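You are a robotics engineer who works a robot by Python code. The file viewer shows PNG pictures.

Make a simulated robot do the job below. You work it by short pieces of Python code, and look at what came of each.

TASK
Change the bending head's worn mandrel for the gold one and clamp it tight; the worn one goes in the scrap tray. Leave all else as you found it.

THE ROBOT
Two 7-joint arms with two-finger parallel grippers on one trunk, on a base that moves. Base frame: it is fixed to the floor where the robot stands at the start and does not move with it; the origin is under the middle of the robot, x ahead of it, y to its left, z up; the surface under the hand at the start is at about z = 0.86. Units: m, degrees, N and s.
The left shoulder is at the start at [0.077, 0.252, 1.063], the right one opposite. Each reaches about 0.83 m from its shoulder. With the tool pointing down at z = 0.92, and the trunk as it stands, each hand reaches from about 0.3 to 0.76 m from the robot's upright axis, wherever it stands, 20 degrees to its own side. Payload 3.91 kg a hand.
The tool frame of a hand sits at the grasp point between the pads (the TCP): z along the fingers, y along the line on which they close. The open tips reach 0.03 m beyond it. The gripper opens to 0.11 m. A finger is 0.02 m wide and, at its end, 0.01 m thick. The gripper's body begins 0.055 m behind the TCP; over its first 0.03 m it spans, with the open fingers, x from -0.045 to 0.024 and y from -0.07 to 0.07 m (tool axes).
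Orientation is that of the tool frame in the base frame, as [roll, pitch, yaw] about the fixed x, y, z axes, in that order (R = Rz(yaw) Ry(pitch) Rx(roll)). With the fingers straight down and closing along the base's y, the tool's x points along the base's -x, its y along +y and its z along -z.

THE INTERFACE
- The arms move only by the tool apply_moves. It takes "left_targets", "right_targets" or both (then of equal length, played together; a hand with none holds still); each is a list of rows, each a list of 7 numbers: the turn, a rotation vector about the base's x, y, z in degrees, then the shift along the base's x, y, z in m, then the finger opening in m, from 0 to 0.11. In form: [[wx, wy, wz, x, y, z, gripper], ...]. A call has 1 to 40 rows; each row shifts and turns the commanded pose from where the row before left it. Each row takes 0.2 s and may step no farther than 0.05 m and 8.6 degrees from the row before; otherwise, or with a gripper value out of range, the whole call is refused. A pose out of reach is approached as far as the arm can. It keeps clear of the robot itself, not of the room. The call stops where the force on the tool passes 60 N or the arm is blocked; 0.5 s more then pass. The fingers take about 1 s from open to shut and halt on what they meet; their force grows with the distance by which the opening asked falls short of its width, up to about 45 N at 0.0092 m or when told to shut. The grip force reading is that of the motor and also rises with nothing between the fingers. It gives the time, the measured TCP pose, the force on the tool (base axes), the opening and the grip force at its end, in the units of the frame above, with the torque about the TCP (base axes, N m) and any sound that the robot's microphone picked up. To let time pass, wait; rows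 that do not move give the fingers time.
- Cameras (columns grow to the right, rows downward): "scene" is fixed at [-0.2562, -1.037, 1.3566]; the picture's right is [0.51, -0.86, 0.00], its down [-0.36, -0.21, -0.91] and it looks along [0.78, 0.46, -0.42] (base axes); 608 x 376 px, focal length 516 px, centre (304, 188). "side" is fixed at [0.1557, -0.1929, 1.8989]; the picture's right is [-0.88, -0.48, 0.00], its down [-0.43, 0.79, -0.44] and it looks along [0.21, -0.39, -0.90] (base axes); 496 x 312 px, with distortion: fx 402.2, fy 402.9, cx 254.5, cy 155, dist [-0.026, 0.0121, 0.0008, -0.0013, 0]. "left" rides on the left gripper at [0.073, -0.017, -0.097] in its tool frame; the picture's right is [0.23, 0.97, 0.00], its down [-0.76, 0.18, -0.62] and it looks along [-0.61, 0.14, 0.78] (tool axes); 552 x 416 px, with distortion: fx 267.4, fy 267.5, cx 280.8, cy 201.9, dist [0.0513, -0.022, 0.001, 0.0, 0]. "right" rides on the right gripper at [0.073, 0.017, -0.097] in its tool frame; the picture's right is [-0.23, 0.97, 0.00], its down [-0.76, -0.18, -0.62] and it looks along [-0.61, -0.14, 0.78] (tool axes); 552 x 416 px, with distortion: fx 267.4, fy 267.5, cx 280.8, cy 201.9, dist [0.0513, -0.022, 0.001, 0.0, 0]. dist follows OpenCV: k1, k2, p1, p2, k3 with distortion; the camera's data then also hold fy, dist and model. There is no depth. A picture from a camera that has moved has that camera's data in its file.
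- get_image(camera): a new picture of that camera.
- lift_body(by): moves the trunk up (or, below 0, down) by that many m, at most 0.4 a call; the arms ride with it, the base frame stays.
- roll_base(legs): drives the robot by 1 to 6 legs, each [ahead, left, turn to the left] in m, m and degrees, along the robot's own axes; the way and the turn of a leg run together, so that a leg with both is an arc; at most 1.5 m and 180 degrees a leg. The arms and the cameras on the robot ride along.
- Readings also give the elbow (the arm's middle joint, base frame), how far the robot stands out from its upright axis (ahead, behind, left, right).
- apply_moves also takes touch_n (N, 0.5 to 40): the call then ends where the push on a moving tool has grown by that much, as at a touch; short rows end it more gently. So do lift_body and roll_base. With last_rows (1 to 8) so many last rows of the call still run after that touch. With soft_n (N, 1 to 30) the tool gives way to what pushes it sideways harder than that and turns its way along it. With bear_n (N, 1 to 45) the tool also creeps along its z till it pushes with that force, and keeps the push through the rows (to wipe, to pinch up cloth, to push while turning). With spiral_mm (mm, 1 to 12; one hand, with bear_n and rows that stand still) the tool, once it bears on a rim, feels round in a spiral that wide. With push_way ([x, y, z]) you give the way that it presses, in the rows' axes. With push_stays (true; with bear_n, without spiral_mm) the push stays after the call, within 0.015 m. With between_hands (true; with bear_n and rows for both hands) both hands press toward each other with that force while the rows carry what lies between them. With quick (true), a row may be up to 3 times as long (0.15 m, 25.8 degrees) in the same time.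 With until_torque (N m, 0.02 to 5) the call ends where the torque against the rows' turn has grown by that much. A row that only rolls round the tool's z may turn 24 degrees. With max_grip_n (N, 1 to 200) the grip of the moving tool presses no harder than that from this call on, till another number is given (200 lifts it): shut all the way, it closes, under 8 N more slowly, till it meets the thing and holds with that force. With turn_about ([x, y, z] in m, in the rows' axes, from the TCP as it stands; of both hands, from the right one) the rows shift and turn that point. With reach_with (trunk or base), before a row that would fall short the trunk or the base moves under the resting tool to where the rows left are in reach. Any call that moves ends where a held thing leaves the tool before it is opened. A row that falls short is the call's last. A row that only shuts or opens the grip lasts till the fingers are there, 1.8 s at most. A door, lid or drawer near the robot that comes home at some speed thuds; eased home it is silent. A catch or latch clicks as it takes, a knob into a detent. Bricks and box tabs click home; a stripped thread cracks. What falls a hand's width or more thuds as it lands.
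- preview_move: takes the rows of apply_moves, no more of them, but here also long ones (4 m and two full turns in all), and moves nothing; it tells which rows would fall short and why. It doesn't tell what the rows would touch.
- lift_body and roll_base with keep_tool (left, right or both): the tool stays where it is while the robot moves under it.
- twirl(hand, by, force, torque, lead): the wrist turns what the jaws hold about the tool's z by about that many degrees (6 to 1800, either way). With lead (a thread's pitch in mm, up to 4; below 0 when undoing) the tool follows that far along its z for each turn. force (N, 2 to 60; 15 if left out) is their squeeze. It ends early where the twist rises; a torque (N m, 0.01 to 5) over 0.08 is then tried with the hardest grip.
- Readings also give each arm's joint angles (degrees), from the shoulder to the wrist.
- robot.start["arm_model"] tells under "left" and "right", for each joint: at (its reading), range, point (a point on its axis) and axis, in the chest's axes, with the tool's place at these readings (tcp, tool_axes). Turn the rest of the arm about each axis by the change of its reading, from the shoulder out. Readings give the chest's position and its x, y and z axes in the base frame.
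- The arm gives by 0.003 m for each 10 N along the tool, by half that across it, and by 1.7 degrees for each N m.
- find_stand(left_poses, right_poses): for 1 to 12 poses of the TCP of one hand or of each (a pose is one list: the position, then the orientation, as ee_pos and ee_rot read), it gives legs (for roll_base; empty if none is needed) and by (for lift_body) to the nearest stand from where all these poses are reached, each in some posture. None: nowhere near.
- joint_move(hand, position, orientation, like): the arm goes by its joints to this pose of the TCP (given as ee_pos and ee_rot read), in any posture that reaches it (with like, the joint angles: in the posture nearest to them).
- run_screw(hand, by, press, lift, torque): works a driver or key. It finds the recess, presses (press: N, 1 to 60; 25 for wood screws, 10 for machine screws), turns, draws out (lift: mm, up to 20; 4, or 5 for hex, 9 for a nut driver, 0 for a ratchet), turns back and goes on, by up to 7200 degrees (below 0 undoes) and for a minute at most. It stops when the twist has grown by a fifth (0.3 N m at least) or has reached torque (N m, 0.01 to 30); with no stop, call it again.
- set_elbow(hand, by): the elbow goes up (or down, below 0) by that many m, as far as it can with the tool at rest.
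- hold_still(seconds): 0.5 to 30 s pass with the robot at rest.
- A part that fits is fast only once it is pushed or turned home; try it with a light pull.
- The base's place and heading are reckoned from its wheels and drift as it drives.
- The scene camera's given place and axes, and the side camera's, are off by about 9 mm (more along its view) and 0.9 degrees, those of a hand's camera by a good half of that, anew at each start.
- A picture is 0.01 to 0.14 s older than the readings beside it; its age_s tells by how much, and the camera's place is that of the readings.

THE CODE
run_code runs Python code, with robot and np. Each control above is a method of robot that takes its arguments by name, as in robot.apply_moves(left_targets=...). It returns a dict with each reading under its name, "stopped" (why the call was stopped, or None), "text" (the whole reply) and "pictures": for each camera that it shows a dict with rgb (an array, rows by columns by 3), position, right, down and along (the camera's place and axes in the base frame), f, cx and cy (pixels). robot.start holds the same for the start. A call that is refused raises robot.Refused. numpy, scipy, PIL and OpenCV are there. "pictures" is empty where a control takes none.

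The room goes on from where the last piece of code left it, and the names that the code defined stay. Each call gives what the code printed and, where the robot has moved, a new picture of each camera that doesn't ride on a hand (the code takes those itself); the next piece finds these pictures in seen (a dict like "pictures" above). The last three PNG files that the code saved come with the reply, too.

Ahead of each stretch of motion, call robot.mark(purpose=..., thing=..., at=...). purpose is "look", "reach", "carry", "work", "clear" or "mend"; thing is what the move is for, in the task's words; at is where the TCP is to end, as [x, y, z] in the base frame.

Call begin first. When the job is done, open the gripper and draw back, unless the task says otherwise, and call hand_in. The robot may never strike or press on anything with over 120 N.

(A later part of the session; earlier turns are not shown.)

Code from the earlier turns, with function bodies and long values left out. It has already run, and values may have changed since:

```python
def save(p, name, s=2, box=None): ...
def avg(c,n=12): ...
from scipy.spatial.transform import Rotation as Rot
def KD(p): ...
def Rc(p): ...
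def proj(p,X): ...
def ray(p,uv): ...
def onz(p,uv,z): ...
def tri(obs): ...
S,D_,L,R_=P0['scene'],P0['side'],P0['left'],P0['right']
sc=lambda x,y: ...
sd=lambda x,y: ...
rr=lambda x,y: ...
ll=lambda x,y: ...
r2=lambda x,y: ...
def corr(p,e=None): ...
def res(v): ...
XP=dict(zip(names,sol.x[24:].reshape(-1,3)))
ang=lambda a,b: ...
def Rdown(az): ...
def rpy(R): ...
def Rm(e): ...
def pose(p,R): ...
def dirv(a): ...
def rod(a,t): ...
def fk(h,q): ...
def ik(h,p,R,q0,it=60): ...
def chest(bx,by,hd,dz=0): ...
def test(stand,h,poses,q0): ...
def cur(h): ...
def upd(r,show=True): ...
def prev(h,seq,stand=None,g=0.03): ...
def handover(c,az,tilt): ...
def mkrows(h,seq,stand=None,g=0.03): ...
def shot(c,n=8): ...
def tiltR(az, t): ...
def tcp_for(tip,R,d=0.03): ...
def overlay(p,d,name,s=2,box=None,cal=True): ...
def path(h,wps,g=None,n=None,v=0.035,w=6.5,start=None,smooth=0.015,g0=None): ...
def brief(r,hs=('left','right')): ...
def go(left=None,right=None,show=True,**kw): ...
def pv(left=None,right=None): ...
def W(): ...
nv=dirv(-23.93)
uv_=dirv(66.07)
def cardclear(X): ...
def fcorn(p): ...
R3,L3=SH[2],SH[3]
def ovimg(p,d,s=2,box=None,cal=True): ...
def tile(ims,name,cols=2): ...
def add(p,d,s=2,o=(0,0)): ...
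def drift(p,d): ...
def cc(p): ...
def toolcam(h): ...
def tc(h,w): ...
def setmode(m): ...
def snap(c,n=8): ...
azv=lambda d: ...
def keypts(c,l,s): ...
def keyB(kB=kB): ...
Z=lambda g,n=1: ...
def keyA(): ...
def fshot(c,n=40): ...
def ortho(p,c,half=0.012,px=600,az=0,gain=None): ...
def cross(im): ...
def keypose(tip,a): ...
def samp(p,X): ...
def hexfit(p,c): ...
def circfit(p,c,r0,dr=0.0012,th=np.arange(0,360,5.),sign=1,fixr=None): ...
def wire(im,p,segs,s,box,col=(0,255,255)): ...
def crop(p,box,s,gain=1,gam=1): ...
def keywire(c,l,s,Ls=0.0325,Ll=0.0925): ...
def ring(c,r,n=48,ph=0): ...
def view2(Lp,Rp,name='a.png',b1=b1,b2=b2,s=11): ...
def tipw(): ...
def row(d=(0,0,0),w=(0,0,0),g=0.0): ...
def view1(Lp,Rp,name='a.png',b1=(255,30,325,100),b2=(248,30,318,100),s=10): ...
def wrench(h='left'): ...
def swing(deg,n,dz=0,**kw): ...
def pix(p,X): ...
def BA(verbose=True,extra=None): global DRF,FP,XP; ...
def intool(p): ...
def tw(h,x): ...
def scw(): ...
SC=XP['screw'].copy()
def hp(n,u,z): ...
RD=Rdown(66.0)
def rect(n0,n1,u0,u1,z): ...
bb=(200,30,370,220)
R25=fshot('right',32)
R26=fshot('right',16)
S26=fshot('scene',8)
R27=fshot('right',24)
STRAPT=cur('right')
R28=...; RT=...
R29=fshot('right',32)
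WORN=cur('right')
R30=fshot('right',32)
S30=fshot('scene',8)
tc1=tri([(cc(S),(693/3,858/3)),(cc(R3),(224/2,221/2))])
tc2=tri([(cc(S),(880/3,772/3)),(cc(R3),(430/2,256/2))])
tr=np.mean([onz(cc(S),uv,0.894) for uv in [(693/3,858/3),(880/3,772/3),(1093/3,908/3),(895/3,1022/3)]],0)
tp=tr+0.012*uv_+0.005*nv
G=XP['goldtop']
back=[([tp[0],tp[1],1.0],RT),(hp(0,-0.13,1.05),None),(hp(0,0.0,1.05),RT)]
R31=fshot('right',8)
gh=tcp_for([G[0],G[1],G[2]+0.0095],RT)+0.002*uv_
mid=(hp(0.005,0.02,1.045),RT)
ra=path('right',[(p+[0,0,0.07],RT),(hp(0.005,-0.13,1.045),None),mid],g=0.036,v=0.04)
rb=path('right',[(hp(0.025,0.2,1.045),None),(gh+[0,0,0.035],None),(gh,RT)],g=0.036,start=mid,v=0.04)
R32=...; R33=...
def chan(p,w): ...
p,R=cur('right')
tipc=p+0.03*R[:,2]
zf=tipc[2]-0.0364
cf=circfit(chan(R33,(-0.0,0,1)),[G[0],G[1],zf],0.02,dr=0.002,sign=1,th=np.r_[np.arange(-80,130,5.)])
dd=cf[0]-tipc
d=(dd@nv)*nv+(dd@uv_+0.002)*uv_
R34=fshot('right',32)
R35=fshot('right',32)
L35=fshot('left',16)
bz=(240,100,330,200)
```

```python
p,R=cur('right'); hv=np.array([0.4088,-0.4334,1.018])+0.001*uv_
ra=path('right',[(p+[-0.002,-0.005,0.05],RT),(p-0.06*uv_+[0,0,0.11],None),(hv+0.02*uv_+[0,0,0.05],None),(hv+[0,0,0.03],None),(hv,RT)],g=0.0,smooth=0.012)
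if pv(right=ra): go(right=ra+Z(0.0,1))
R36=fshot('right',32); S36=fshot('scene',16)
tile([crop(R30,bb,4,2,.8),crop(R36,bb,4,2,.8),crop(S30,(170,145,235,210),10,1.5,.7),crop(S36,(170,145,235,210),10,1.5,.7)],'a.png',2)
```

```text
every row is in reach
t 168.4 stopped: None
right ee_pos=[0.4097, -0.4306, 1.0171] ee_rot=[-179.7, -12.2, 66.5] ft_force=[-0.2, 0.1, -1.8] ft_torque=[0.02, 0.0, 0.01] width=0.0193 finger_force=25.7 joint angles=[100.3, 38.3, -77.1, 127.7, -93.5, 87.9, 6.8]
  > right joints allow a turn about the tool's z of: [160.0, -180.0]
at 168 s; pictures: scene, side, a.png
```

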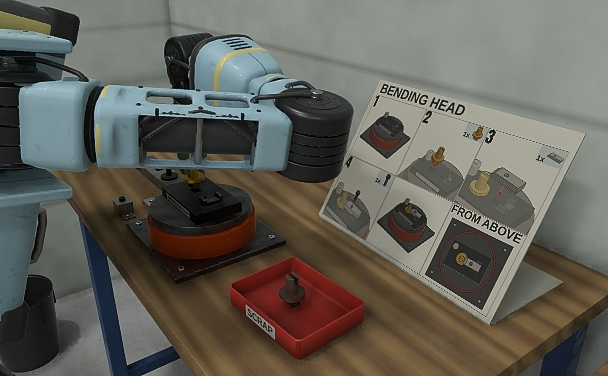

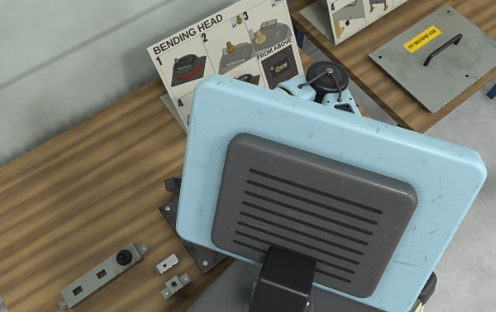

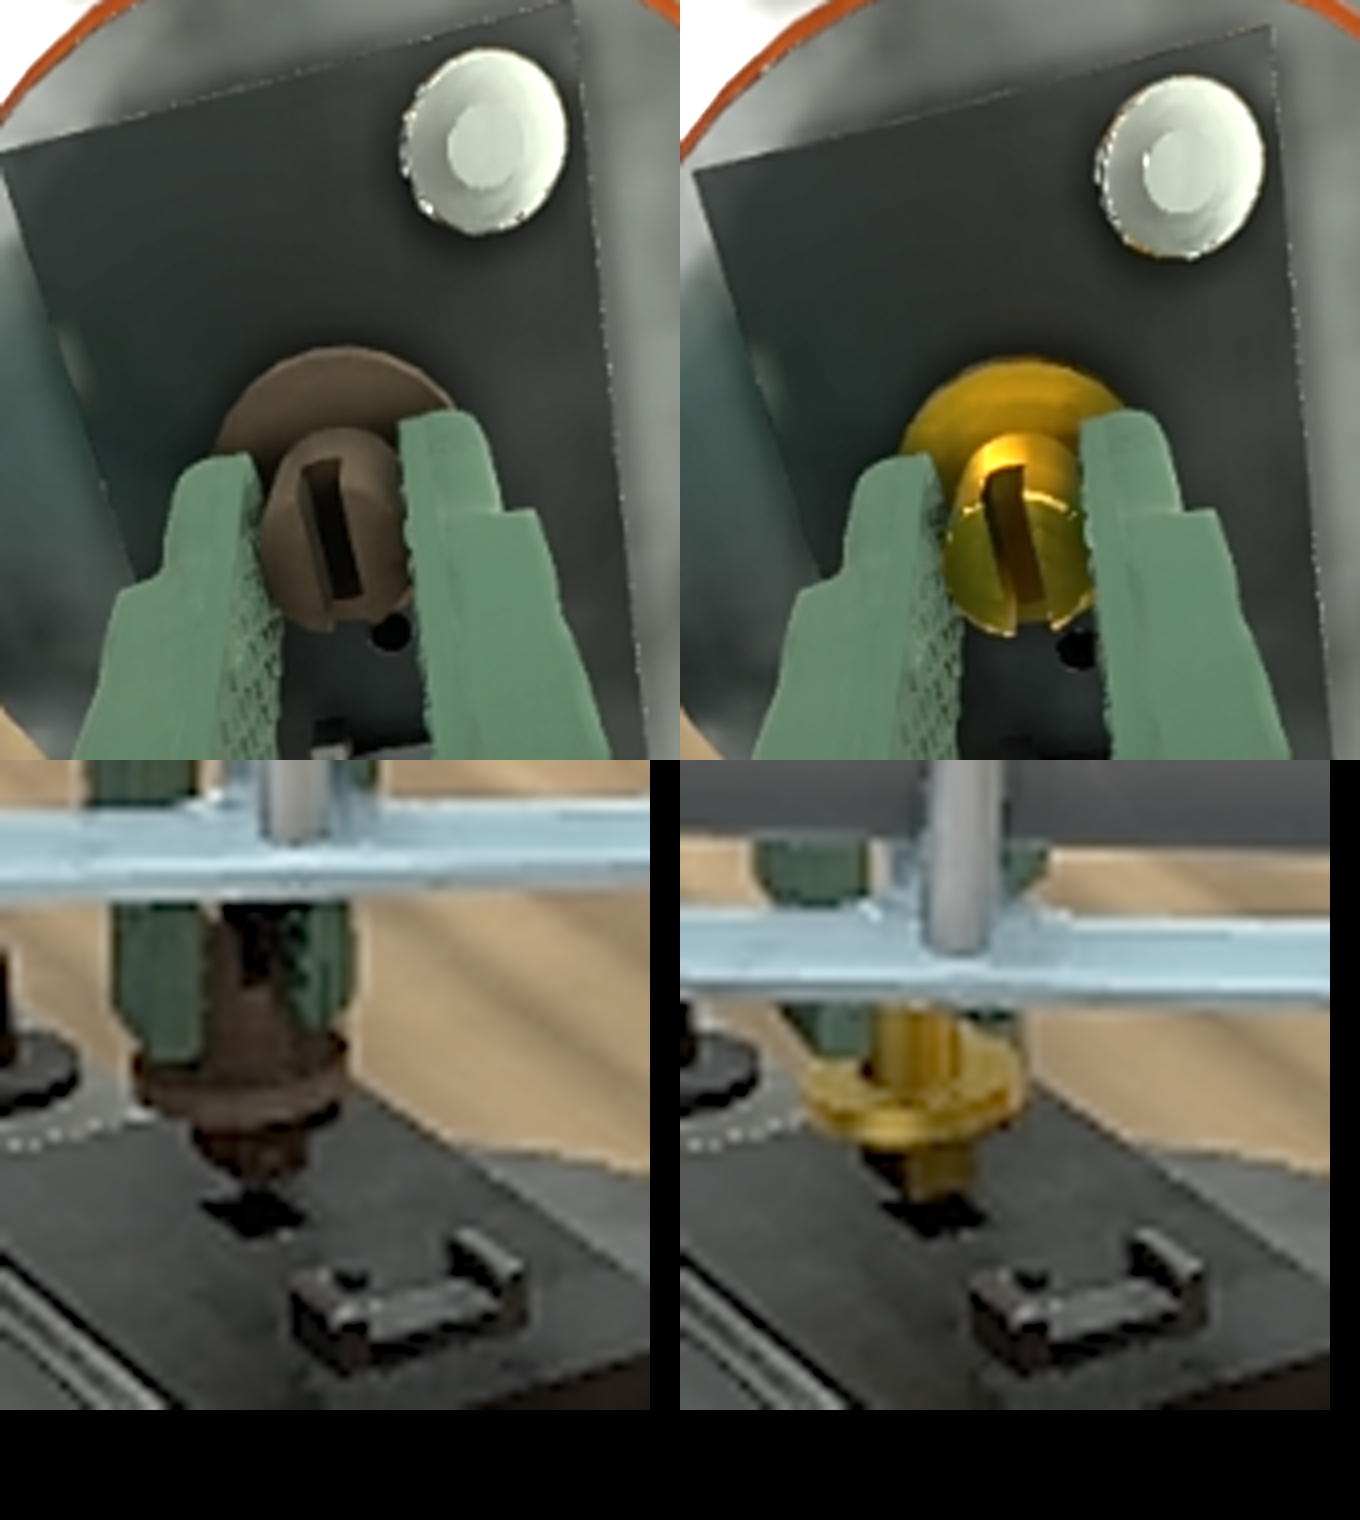

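```python
def nu(X): X=np.array(X)-SC; return np.round([1000*X@nv,1000*X@uv_],2)
def edgefit(p,a,b,dirn,dr=0.004,n=25,sign=0):
    rs=np.linspace(-dr,dr,161); out=[]
    I=np.array([samp(p,np.array([a+(b-a)*t+r*dirn for r in rs])) for t in np.linspace(0,1,n)]).mean(0)
    Gd=np.gradient(I); Gd=np.abs(Gd) if sign==0 else sign*Gd
    return round(1000*rs[np.argmax(Gd)],2)
def marks(p):
    ro=circfit(p,onz(cc(p),proj(cc(p),XP['roller']-[0,0,0.002]),0.972),0.0112,dr=0.003,sign=-1)
    print('  roller',nu(ro[0]),round(ro[1]*1000,2),'edge+u',edgefit(p,hp(-.035,.092,.951),hp(.01,.092,.951),uv_),'edge+n',edgefit(p,hp(.045,.0,.951),hp(.045,.05,.951),nv),'edge-n',edgefit(p,hp(-.045,.05,.951),hp(-.045,.085,.951),nv))
for nm,p,zt in(('R28',R28,None),('R29',R29,0),('R30',R30,0),('R32',R32,None),('R36',R36,0.0008)):
    print(nm,nu(p['tcp']),p['tcp'][2]); marks(p)
    if zt is not None:
        zf=p['tcp'][2]-0.0363-zt; pc=chan(p,(1,0,-1))
        f=circfit(pc,hp(0,.039,zf),0.02,dr=0.002,sign=-1,th=np.arange(15,130,3.)); f2=circfit(pc,hp(0,.039,zf),0.02,dr=0.002,sign=-1,th=np.arange(15,130,3.),fixr=0.02)
        t=circfit(pc,hp(0,.039,zf+0.0265),0.01,dr=0.002,sign=-1,th=np.r_[np.arange(150,215,3.),np.arange(275,300,3.)],fixr=0.01)
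        print('  flange',nu(f[0]),f[1:],nu(f2[0]),'top',nu(t[0]),t[2])
tile([cross(ortho(R30,hp(0,.038,R30['tcp'][2]-0.0363),0.03,750,66.07,gain=2)),cross(ortho(R36,hp(0,.038,R36['tcp'][2]-0.0371),0.03,750,66.07,gain=2)),cross(ortho(R30,hp(0,.038,R30['tcp'][2]-0.0098),0.03,750,66.07,gain=2)),cross(ortho(R36,hp(0,.038,R36['tcp'][2]-0.0106),0.03,750,66.07,gain=2))],'a.png')
```

```text
R28 [ 0.82 33.36] 1.0217
  roller [29.21 78.22] 10.87 edge+u 0.85 edge+n 0.8 edge-n 1.25
R29 [ 0.71 33.85] 0.9922
  roller [29.08 78.62] 10.79 edge+u 1.3 edge+n 0.5 edge-n 1.4
  flange [ 1.16 38.54] (np.float64(0.02027145271332846), np.float64(0.1971235131248728)) [ 1.15 38.86] top [ 1.05 37.55] 0.31101834976966397
R30 [-0.08 34.16] 1.0193
  roller [28.12 79.  ] 10.88 edge+u 1.7 edge+n -0.25 edge-n 0.2
  flange [ 0.65 40.17] (np.float64(0.01948107072873791), np.float64(0.14156449192218942)) [ 0.68 39.59] top [ 0.17 37.96] 0.2791232895370536
R32 [ 5.69 19.43] 1.0456
  roller [29.42 76.66] 10.89 edge+u -0.7 edge+n 0.95 edge-n 1.55
R36 [-0.01 36.71] 1.0171
  roller [29.12 78.51] 10.86 edge+u 1.2 edge+n 0.75 edge-n 1.6
  flange [ 0.1  40.37] (np.float64(0.019858666911471354), np.float64(0.22519207658418405)) [ 0.12 40.21] top [ 0.19 39.59] 0.19538530042234525
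at 168 s; pictures: a.png
```

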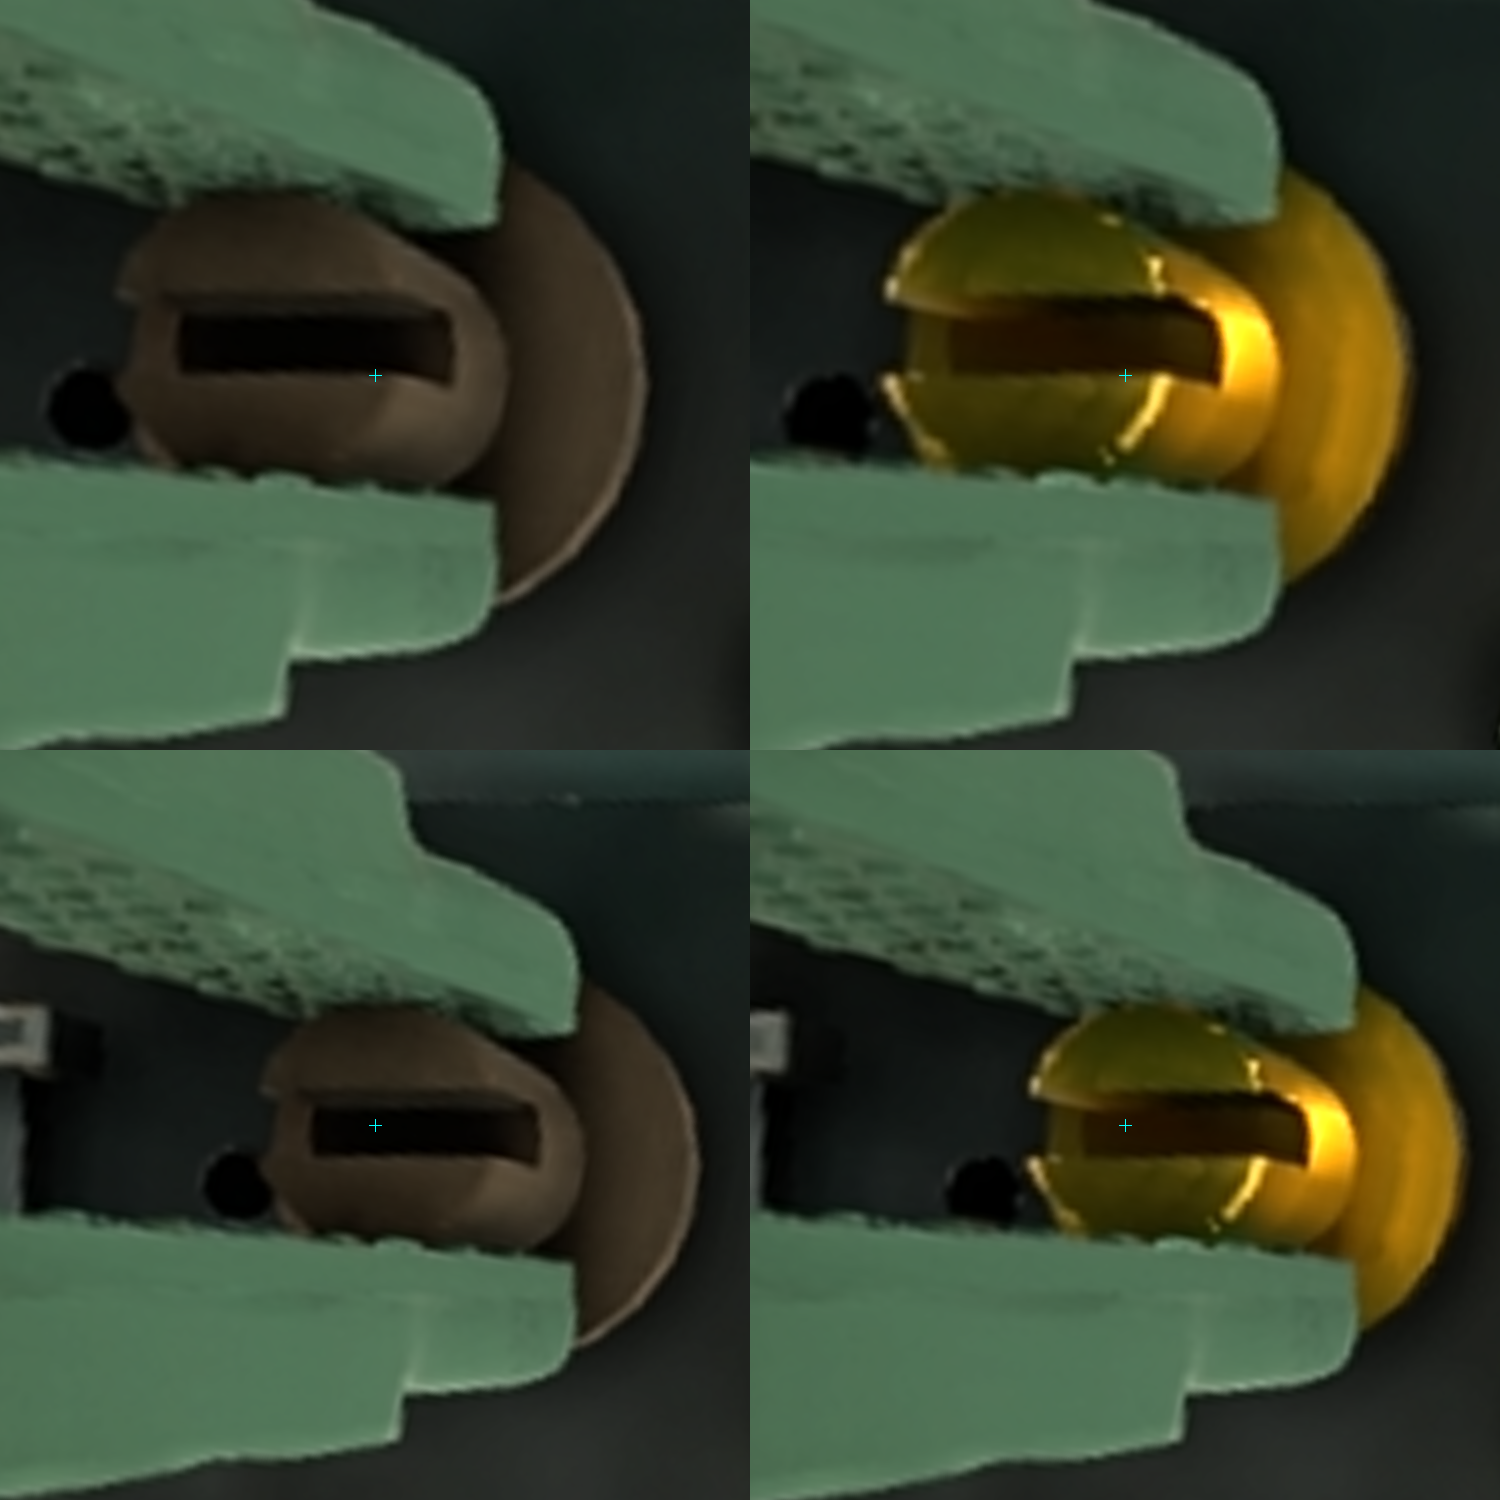

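```python
p,R=cur('right'); w=Rot.from_matrix(RT@R.T).as_rotvec(degrees=True); print(w)
d=0.0010*nv-0.0014*uv_
r=go(right=[row(d+[0,0,-0.002],w),row((0,0,-0.002))]+[row((0,0,-0.0012))]*6+[row((0,0,-0.0025))]*4+[row((0,0,-0.001))]*8,touch_n=5,turn_about=list(map(float,0.004*uv_+[0,0,-0.037])))
R37=fshot('right',24); S37=fshot('scene',16); marks(R37)
tile([crop(R29,bb,4,2,.8),crop(R37,bb,4,2,.8),crop(S37,(170,145,235,210),10,1.5,.7)],'a.png',2)
```

```text
[-0.3012 -0.1879 -0.5629]
t 172.4 stopped: stopped in row 18 (right hand): the force on the tool changed by as much as was asked; the commanded pose now lies on the row's line, as far along as the tool got
right ee_pos=[0.4097, -0.4325, 0.9952] ee_rot=[179.9, -12.0, 65.8] ft_force=[0.1, 0.5, -1.5] ft_torque=[0.0, 0.04, 0.0] width=0.0193 finger_force=26.2 joint angles=[98.6, 38.8, -79.9, 127.8, -97.2, 85.8, 6.8]
  > right joints allow a turn about the tool's z of: [170.0, -180.0]
  > stopped in row 18 (right hand): the force on the tool changed by as much as was asked; the commanded pose now lies on the row's line, as far along as the tool got
  roller [28.75 78.08] 10.89 edge+u 0.8 edge+n 0.35 edge-n 0.6
at 172 s; pictures: scene, side, a.png
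```

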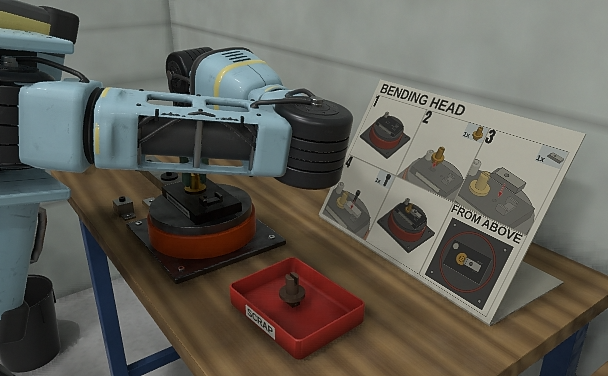

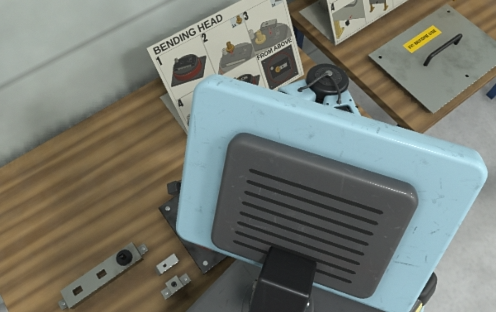

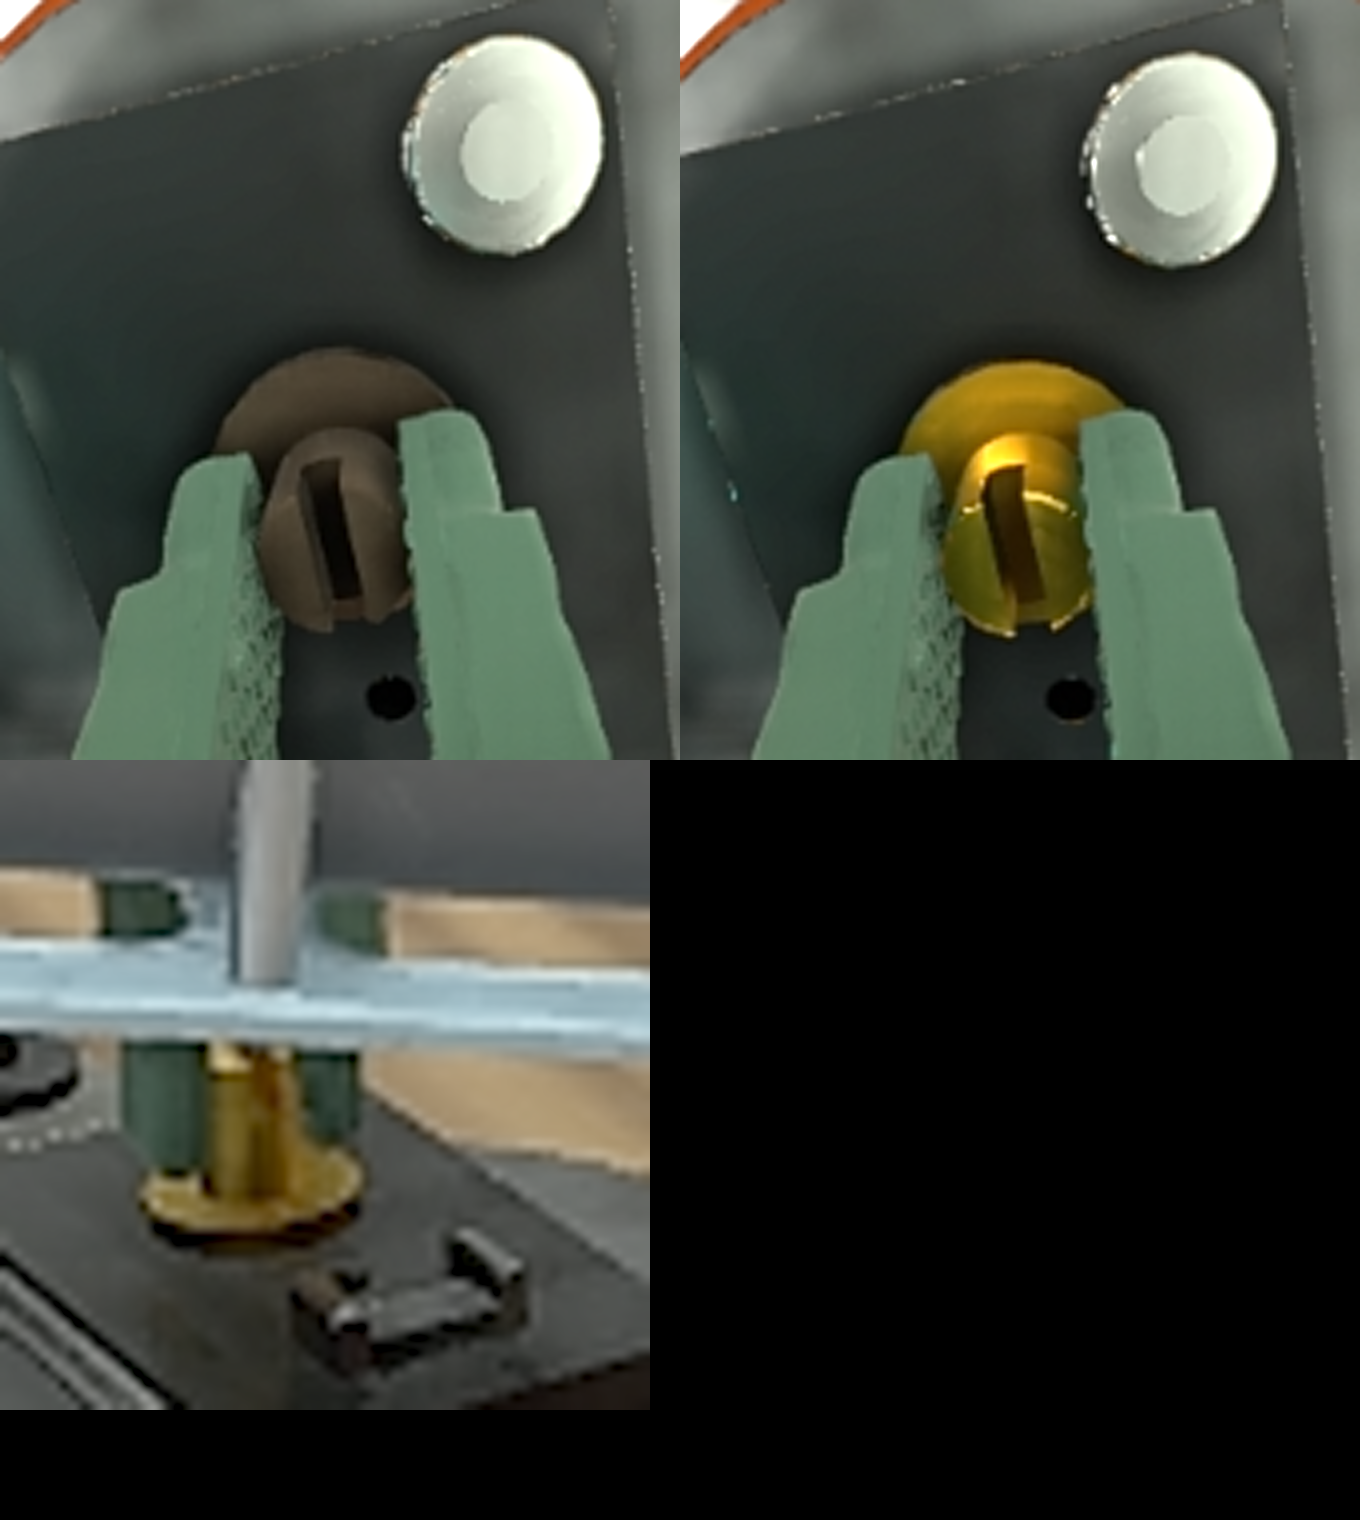

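```python
robot.mark(purpose="work",thing="gold mandrel",at=[0.4097,-0.4325,0.994])
r=go(right=[row((0,0,-0.0012))]*5,touch_n=10)
robot.mark(purpose="clear",thing="gold mandrel",at=[0.41,-0.432,1.045])
go(right=Z(0.036,1),show=False)
R38=fshot('right',24)
robot.mark(purpose="reach",thing="clamp strap",at=list(map(float,STRAPT[0])))
p,R=cur('right'); st=hp(-0.032,0.205,0.8935)
ra=path('right',[(p+[0,0,0.055],RT),(hp(-0.028,0.17,1.045),None),(hp(-0.032,0.205,0.98),RD),(st+[0,0,0.02],RD)],g=0.036,smooth=0.012)
if pv(right=ra): go(right=ra)
R39=fshot('right',32); S39=fshot('scene',16)
h=circfit(R39,hp(-0.032,0.204,.872),0.0045); p,R=cur('right'); print(h,R.T@(h[0]-p))
for q_,z in((R25,0.0213),(R27,0.0213)):
    print(circfit(intool(q_),[-0.001,0,z],0.0045))
tile([crop(S,(170,150,235,215),10,1.5,.7),crop(S39,(170,150,235,215),10,1.5,.7),crop(R38,bb,3,2,.8),cross(ortho(R39,hp(-0.032,0.204,.872),0.04,650,66.07))],'a.png',2)
```

```text
t 174.0 stopped: stopped in row 5 (right hand): the force on the tool changed by as much as was asked; the commanded pose now lies on the row's line, as far along as the tool got
right ee_pos=[0.4098, -0.4325, 0.9952] ee_rot=[179.9, -12.0, 65.8] ft_force=[0.6, -0.1, 0.4] ft_torque=[0.01, 0.03, 0.04] width=0.0193 finger_force=25.7 joint angles=[98.5, 38.8, -79.8, 127.8, -97.2, 85.9, 6.8]
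  > right joints allow a turn about the tool's z of: [170.0, -180.0]
  > stopped in row 5 (right hand): the force on the tool changed by as much as was asked; the commanded pose now lies on the row's line, as far along as the tool got
every row is in reach
t 177.4 stopped: None
right ee_pos=[0.4486, -0.2648, 0.9125] ee_rot=[-179.8, 0.0, 66.4] ft_force=[1.2, 0.0, -0.3] ft_torque=[-0.01, -0.04, 0.0] width=0.0365 finger_force=0.0 joint angles=[98.5, 1.3, -94.3, 97.7, -102.2, 87.1, 15.8]
  > right joints allow a turn about the tool's z of: [170.0, -190.0]
(array([ 0.4472, -0.2667,  0.872 ]), np.float64(0.004583742864094895), np.float64(0.12257009934762167)) [-0.0023 -0.0003  0.0405]
(array([-0.0019,  0.0002,  0.0213]), np.float64(0.004516030807347456), np.float64(0.0646846095100173))
(array([-0.0019,  0.    ,  0.0213]), np.float64(0.004670787600389289), np.float64(0.13080496665679422))
at 177 s; pictures: scene, side, a.png
```

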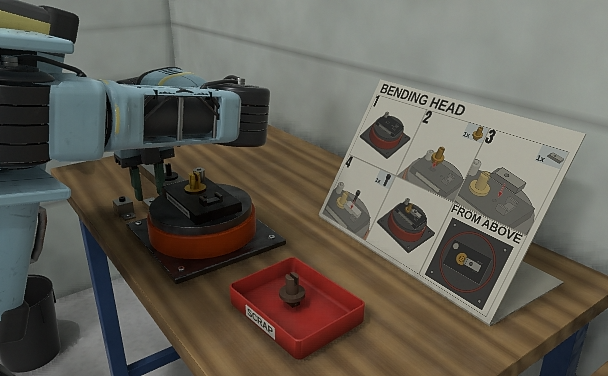

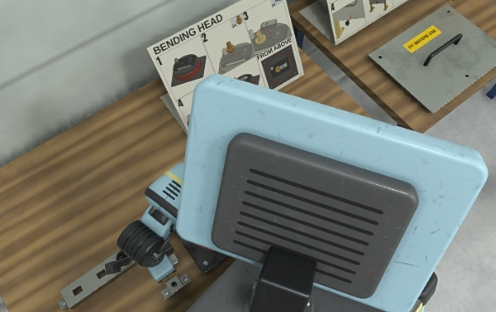

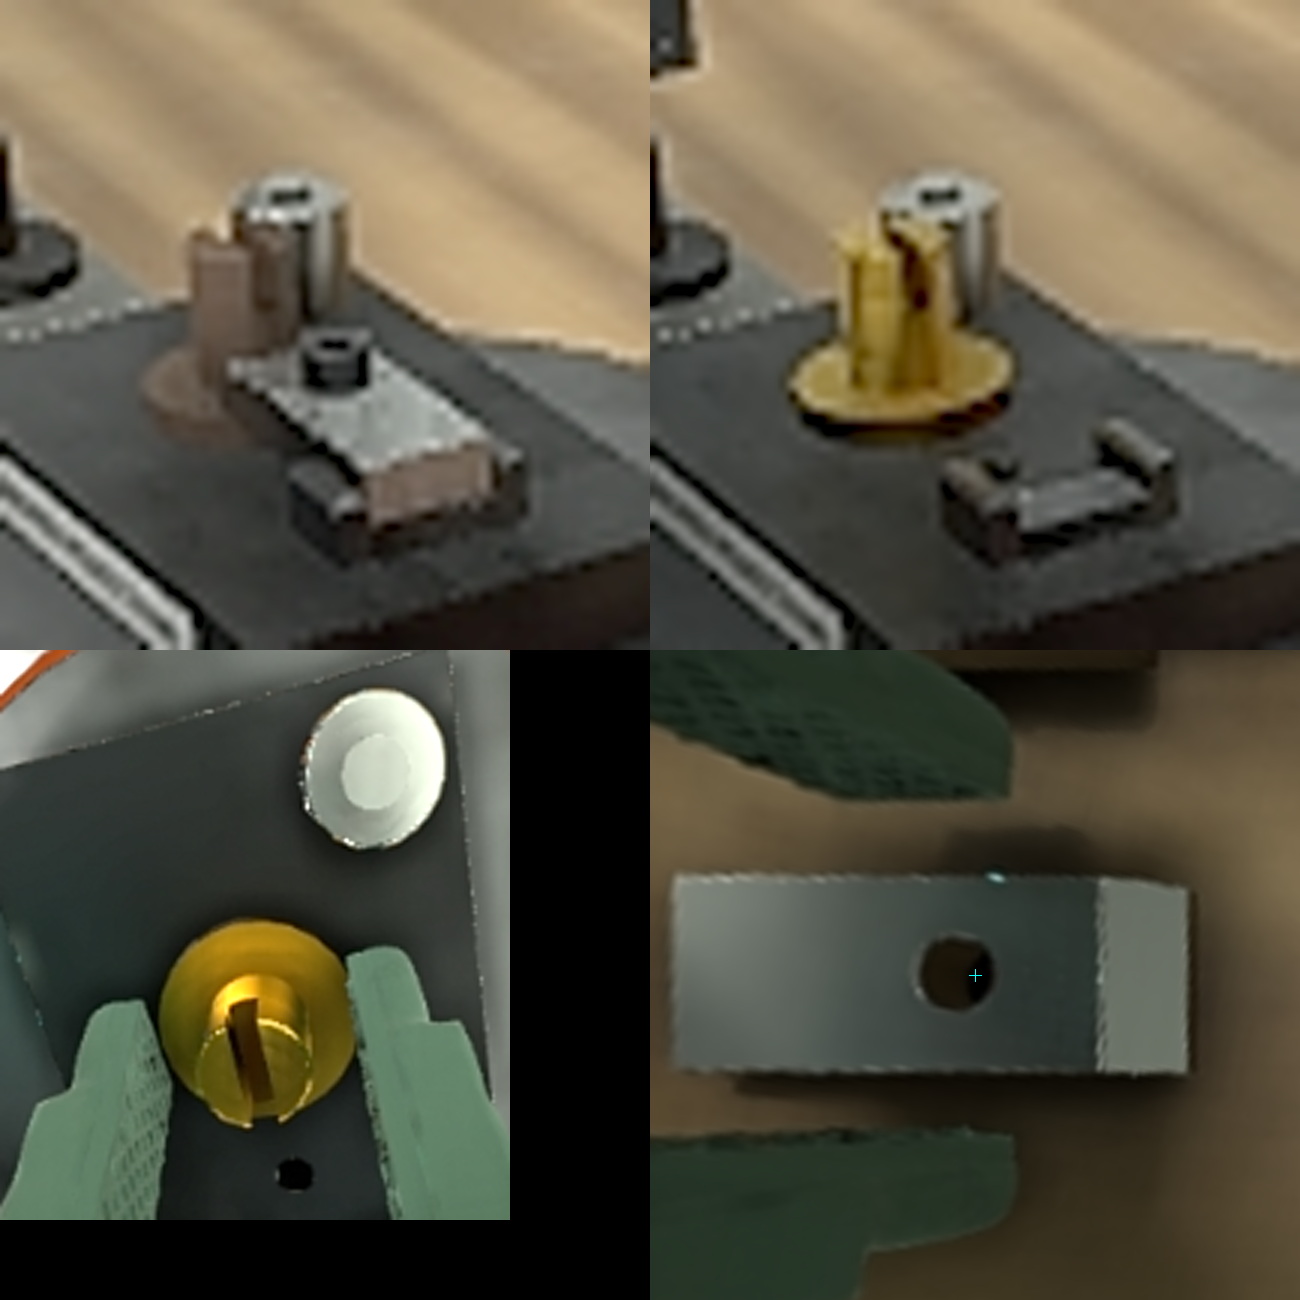

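```python
p,R=cur('right'); d=R@np.array([-0.0004,-0.0004,0]); w=Rot.from_matrix(RD@R.T).as_rotvec(degrees=True)
go(right=[row(d+[0,0,-0.004],w,g=0.033),row((0,0,-0.008),g=0.033),row((0,0,-0.0053),g=0.033),row((0,0,-0.002),g=0.033)],show=False)
go(right=Z(0.0,2),max_grip_n=25)
robot.mark(purpose="carry",thing="clamp strap",at=list(map(float,hp(0,0.002,0.989))))
p,R=cur('right')
ra=path('right',[(hp(-0.032,0.205,0.98),RD),(hp(-0.030,0.19,1.048),None),(hp(0,-0.003,1.05),None),(hp(0,-0.002,1.025),None),(hp(0,0.0,1.003),RD)],g=0.0,smooth=0.012)
if pv(right=ra): go(right=ra+Z(0.0,1))
R40=fshot('right',32); S40=fshot('scene',16)
tile([crop(R26,bb,4,2,.8),crop(R40,bb,4,2,.8),crop(S26,(170,160,235,225),10,1.5,.7),crop(S40,(170,160,235,225),10,1.5,.7)],'a.png',2)
def marks2(p,zs):
    h=circfit(p,hp(0,-0.001,zs),0.0045,dr=0.002)
    h=circfit(p,h[0],0.0045)
    f=circfit(chan(p,(1,0,-1)),hp(0,.038,.956),0.02,dr=0.002,sign=-1,th=np.r_[np.arange(-60,0,3.),np.arange(130,185,3.)])
    print(nu(p['tcp']),p['tcp'][2],'hole',nu(h[0]),round(h[1]*1000,2),'flange',nu(f[0]),round(f[1]*1000,2),'edge+n',edgefit(p,hp(.045,.0,.951),hp(.045,.05,.951),nv),'edge-n',edgefit(p,hp(-.045,.0,.951),hp(-.045,.05,.951),nv),'edge-u',edgefit(p,hp(.039,-.056,.951),hp(.044,-.056,.951),uv_))
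marks2(R25,0.968);marks2(R26,R26['tcp'][2]-0.0213);marks2(R40,R40['tcp'][2]-0.0213)
```

```text
t 179.8 stopped: None
right ee_pos=[0.4478, -0.2635, 0.8944] ee_rot=[179.8, 0.0, 65.8] ft_force=[-0.5, -0.4, 2.6] ft_torque=[0.03, 0.06, 0.01] width=0.0235 finger_force=22.3 joint angles=[96.9, 1.1, -95.9, 96.9, -104.2, 85.8, 16.1]
  > left_mean force: [-0.11, 0.16, -0.01]
  > right_mean force: [-0.22, 0.14, 1.18]
  > right joints allow a turn about the tool's z of: [170.0, -190.0]
every row is in reach
t 183.0 stopped: None
right ee_pos=[0.3952, -0.4644, 1.0025] ee_rot=[179.8, 0.0, 65.8] ft_force=[0.0, -0.7, -0.7] ft_torque=[0.0, 0.02, 0.02] width=0.0235 finger_force=22.4 joint angles=[101.9, 38.2, -81.5, 127.5, -93.5, 96.8, 7.6]
  > right joints allow a turn about the tool's z of: [160.0, -180.0]
[1.42 1.68] 0.9898 hole [ 1.5  -0.53] 4.54 flange [ 1.12 37.76] 20.18 edge+n 0.95 edge-n 1.5 edge-u -0.7
[1.13 0.12] 1.0053 hole [ 1.27 -1.74] 4.54 flange [ 0.16 38.34] 20.0 edge+n -0.45 edge-n 0.85 edge-u 0.7
[ 0.45 -0.07] 1.0025 hole [ 0.68 -1.74] 4.57 flange [ 0.81 38.87] 20.31 edge+n 0.6 edge-n 0.7 edge-u 0.05
at 183 s; pictures: scene, side, a.png
```

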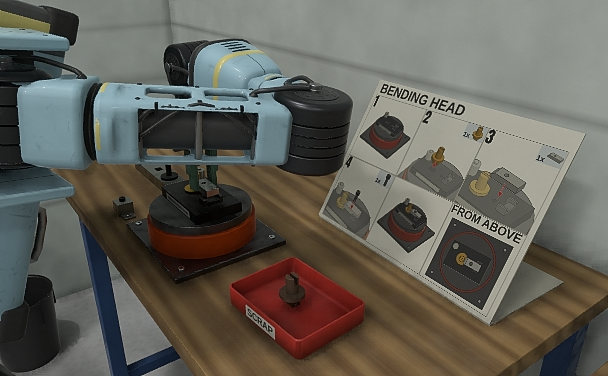

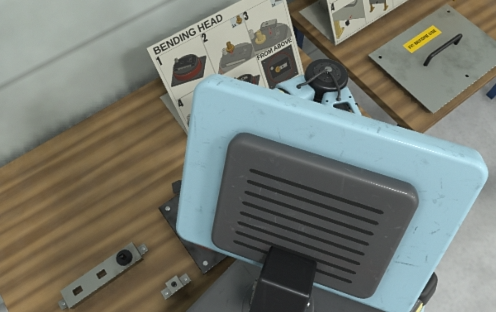

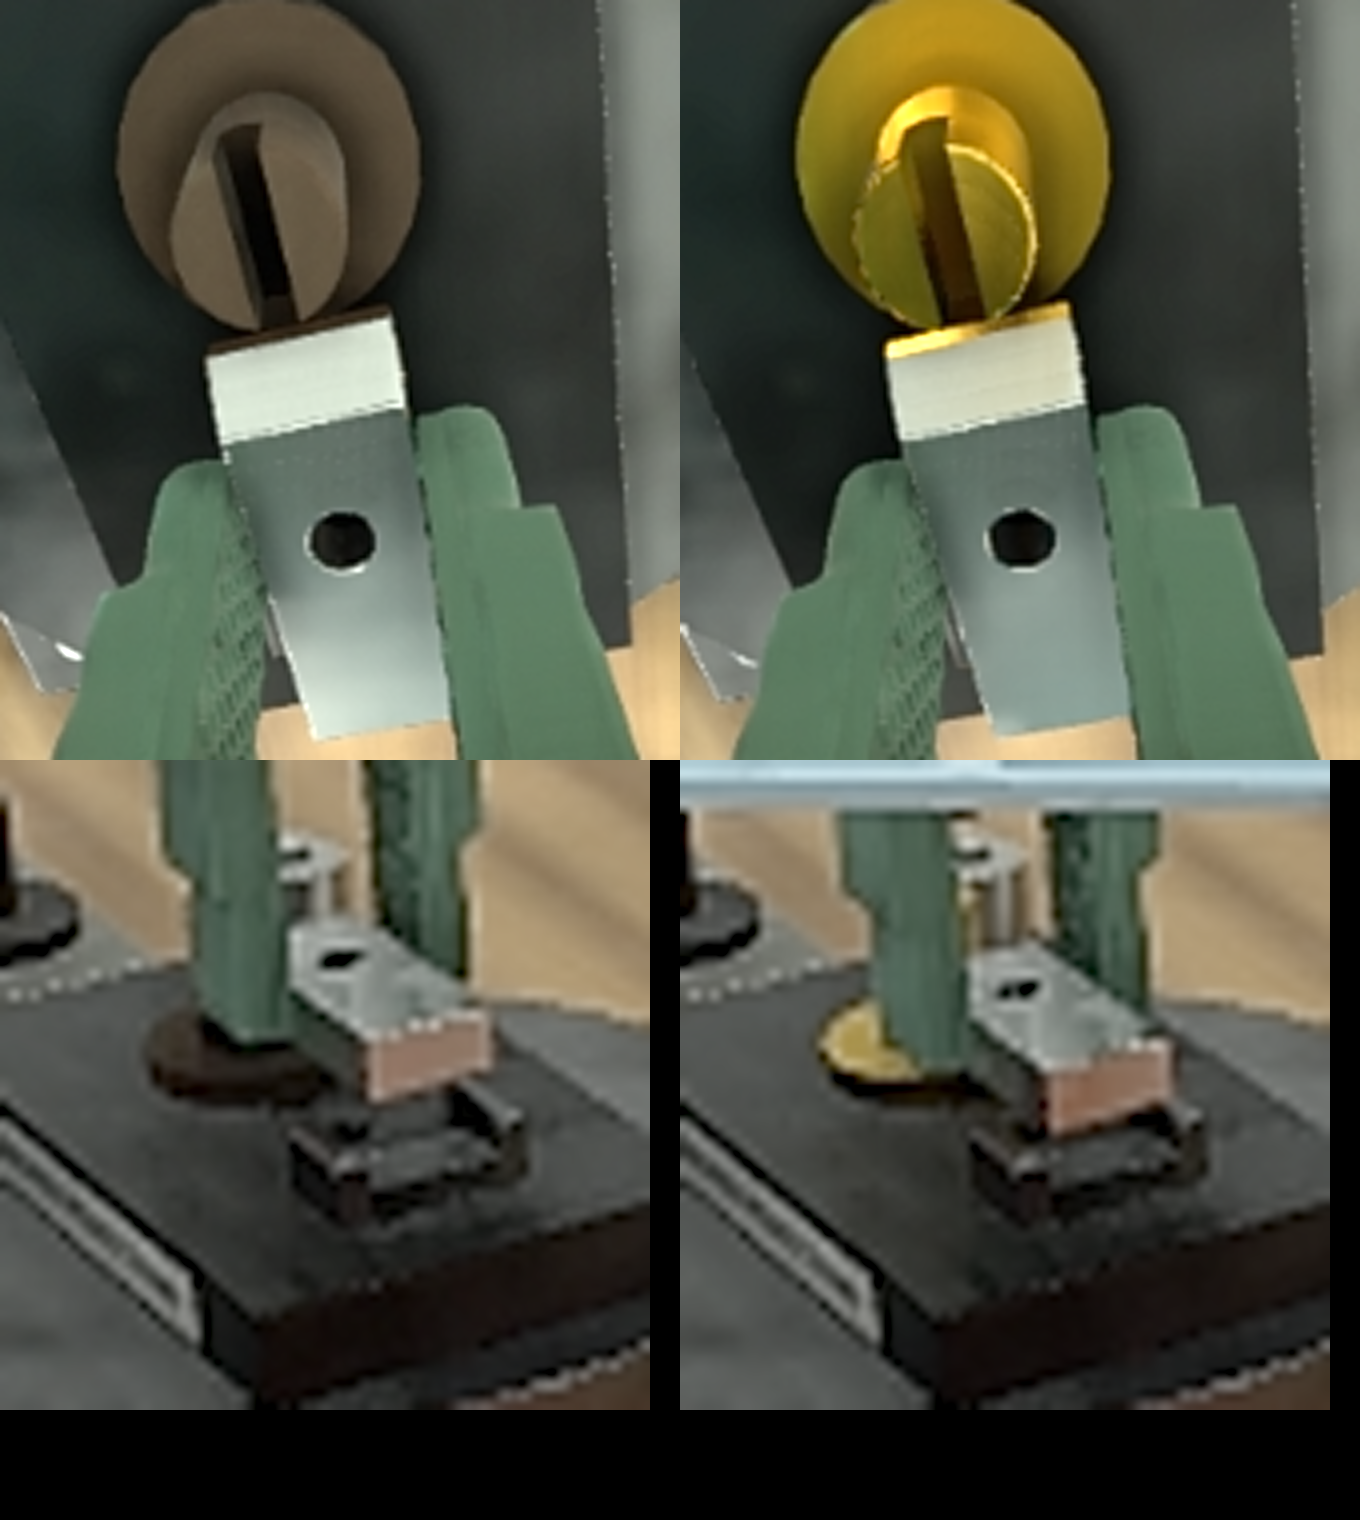

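```python
p,R=cur('right'); w=Rot.from_matrix(Rdown(66.07)@R.T).as_rotvec(degrees=True)
r=go(right=[row(0.001*uv_+[0,0,-0.002],w),row(0.001*uv_+[0,0,-0.002])]+[row((0,0,-0.002))]*3+[row((0,0,-0.001))]*9,touch_n=3,turn_about=[0,0,-0.025])
R41=fshot('right',32); S41=fshot('scene',16)
marks2(R25,0.968);marks2(R41,0.968)
tile([crop(R25,bb,4,2,.8),crop(R41,bb,4,2,.8),cross(ortho(R25,hp(0.001,0,.968),0.008,680,66.07,gain=8)),cross(ortho(R41,hp(0.001,0,.968),0.008,680,66.07,gain=8))],'a.png',2)
```

```text
t 185.2 stopped: stopped in row 9 (right hand): the force on the tool changed by as much as was asked; the commanded pose now lies on the row's line, as far along as the tool got
right ee_pos=[0.3959, -0.4635, 0.9897] ee_rot=[-179.9, 0.0, 66.5] ft_force=[1.1, -0.2, -0.3] ft_torque=[-0.06, 0.0, 0.04] width=0.0235 finger_force=22.0 joint angles=[101.7, 38.1, -83.3, 127.1, -94.6, 95.0, 6.9]
  > right joints allow a turn about the tool's z of: [160.0, -180.0]
  > stopped in row 9 (right hand): the force on the tool changed by as much as was asked; the commanded pose now lies on the row's line, as far along as the tool got
[1.42 1.68] 0.9898 hole [ 1.5  -0.53] 4.54 flange [ 1.12 37.76] 20.18 edge+n 0.95 edge-n 1.5 edge-u -0.7
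[0.72 1.04] 0.9897 hole [ 0.85 -0.8 ] 4.59 flange [ 1.02 37.85] 20.1 edge+n 0.35 edge-n 1.4 edge-u -0.4
at 185 s; pictures: scene, side, a.png
```

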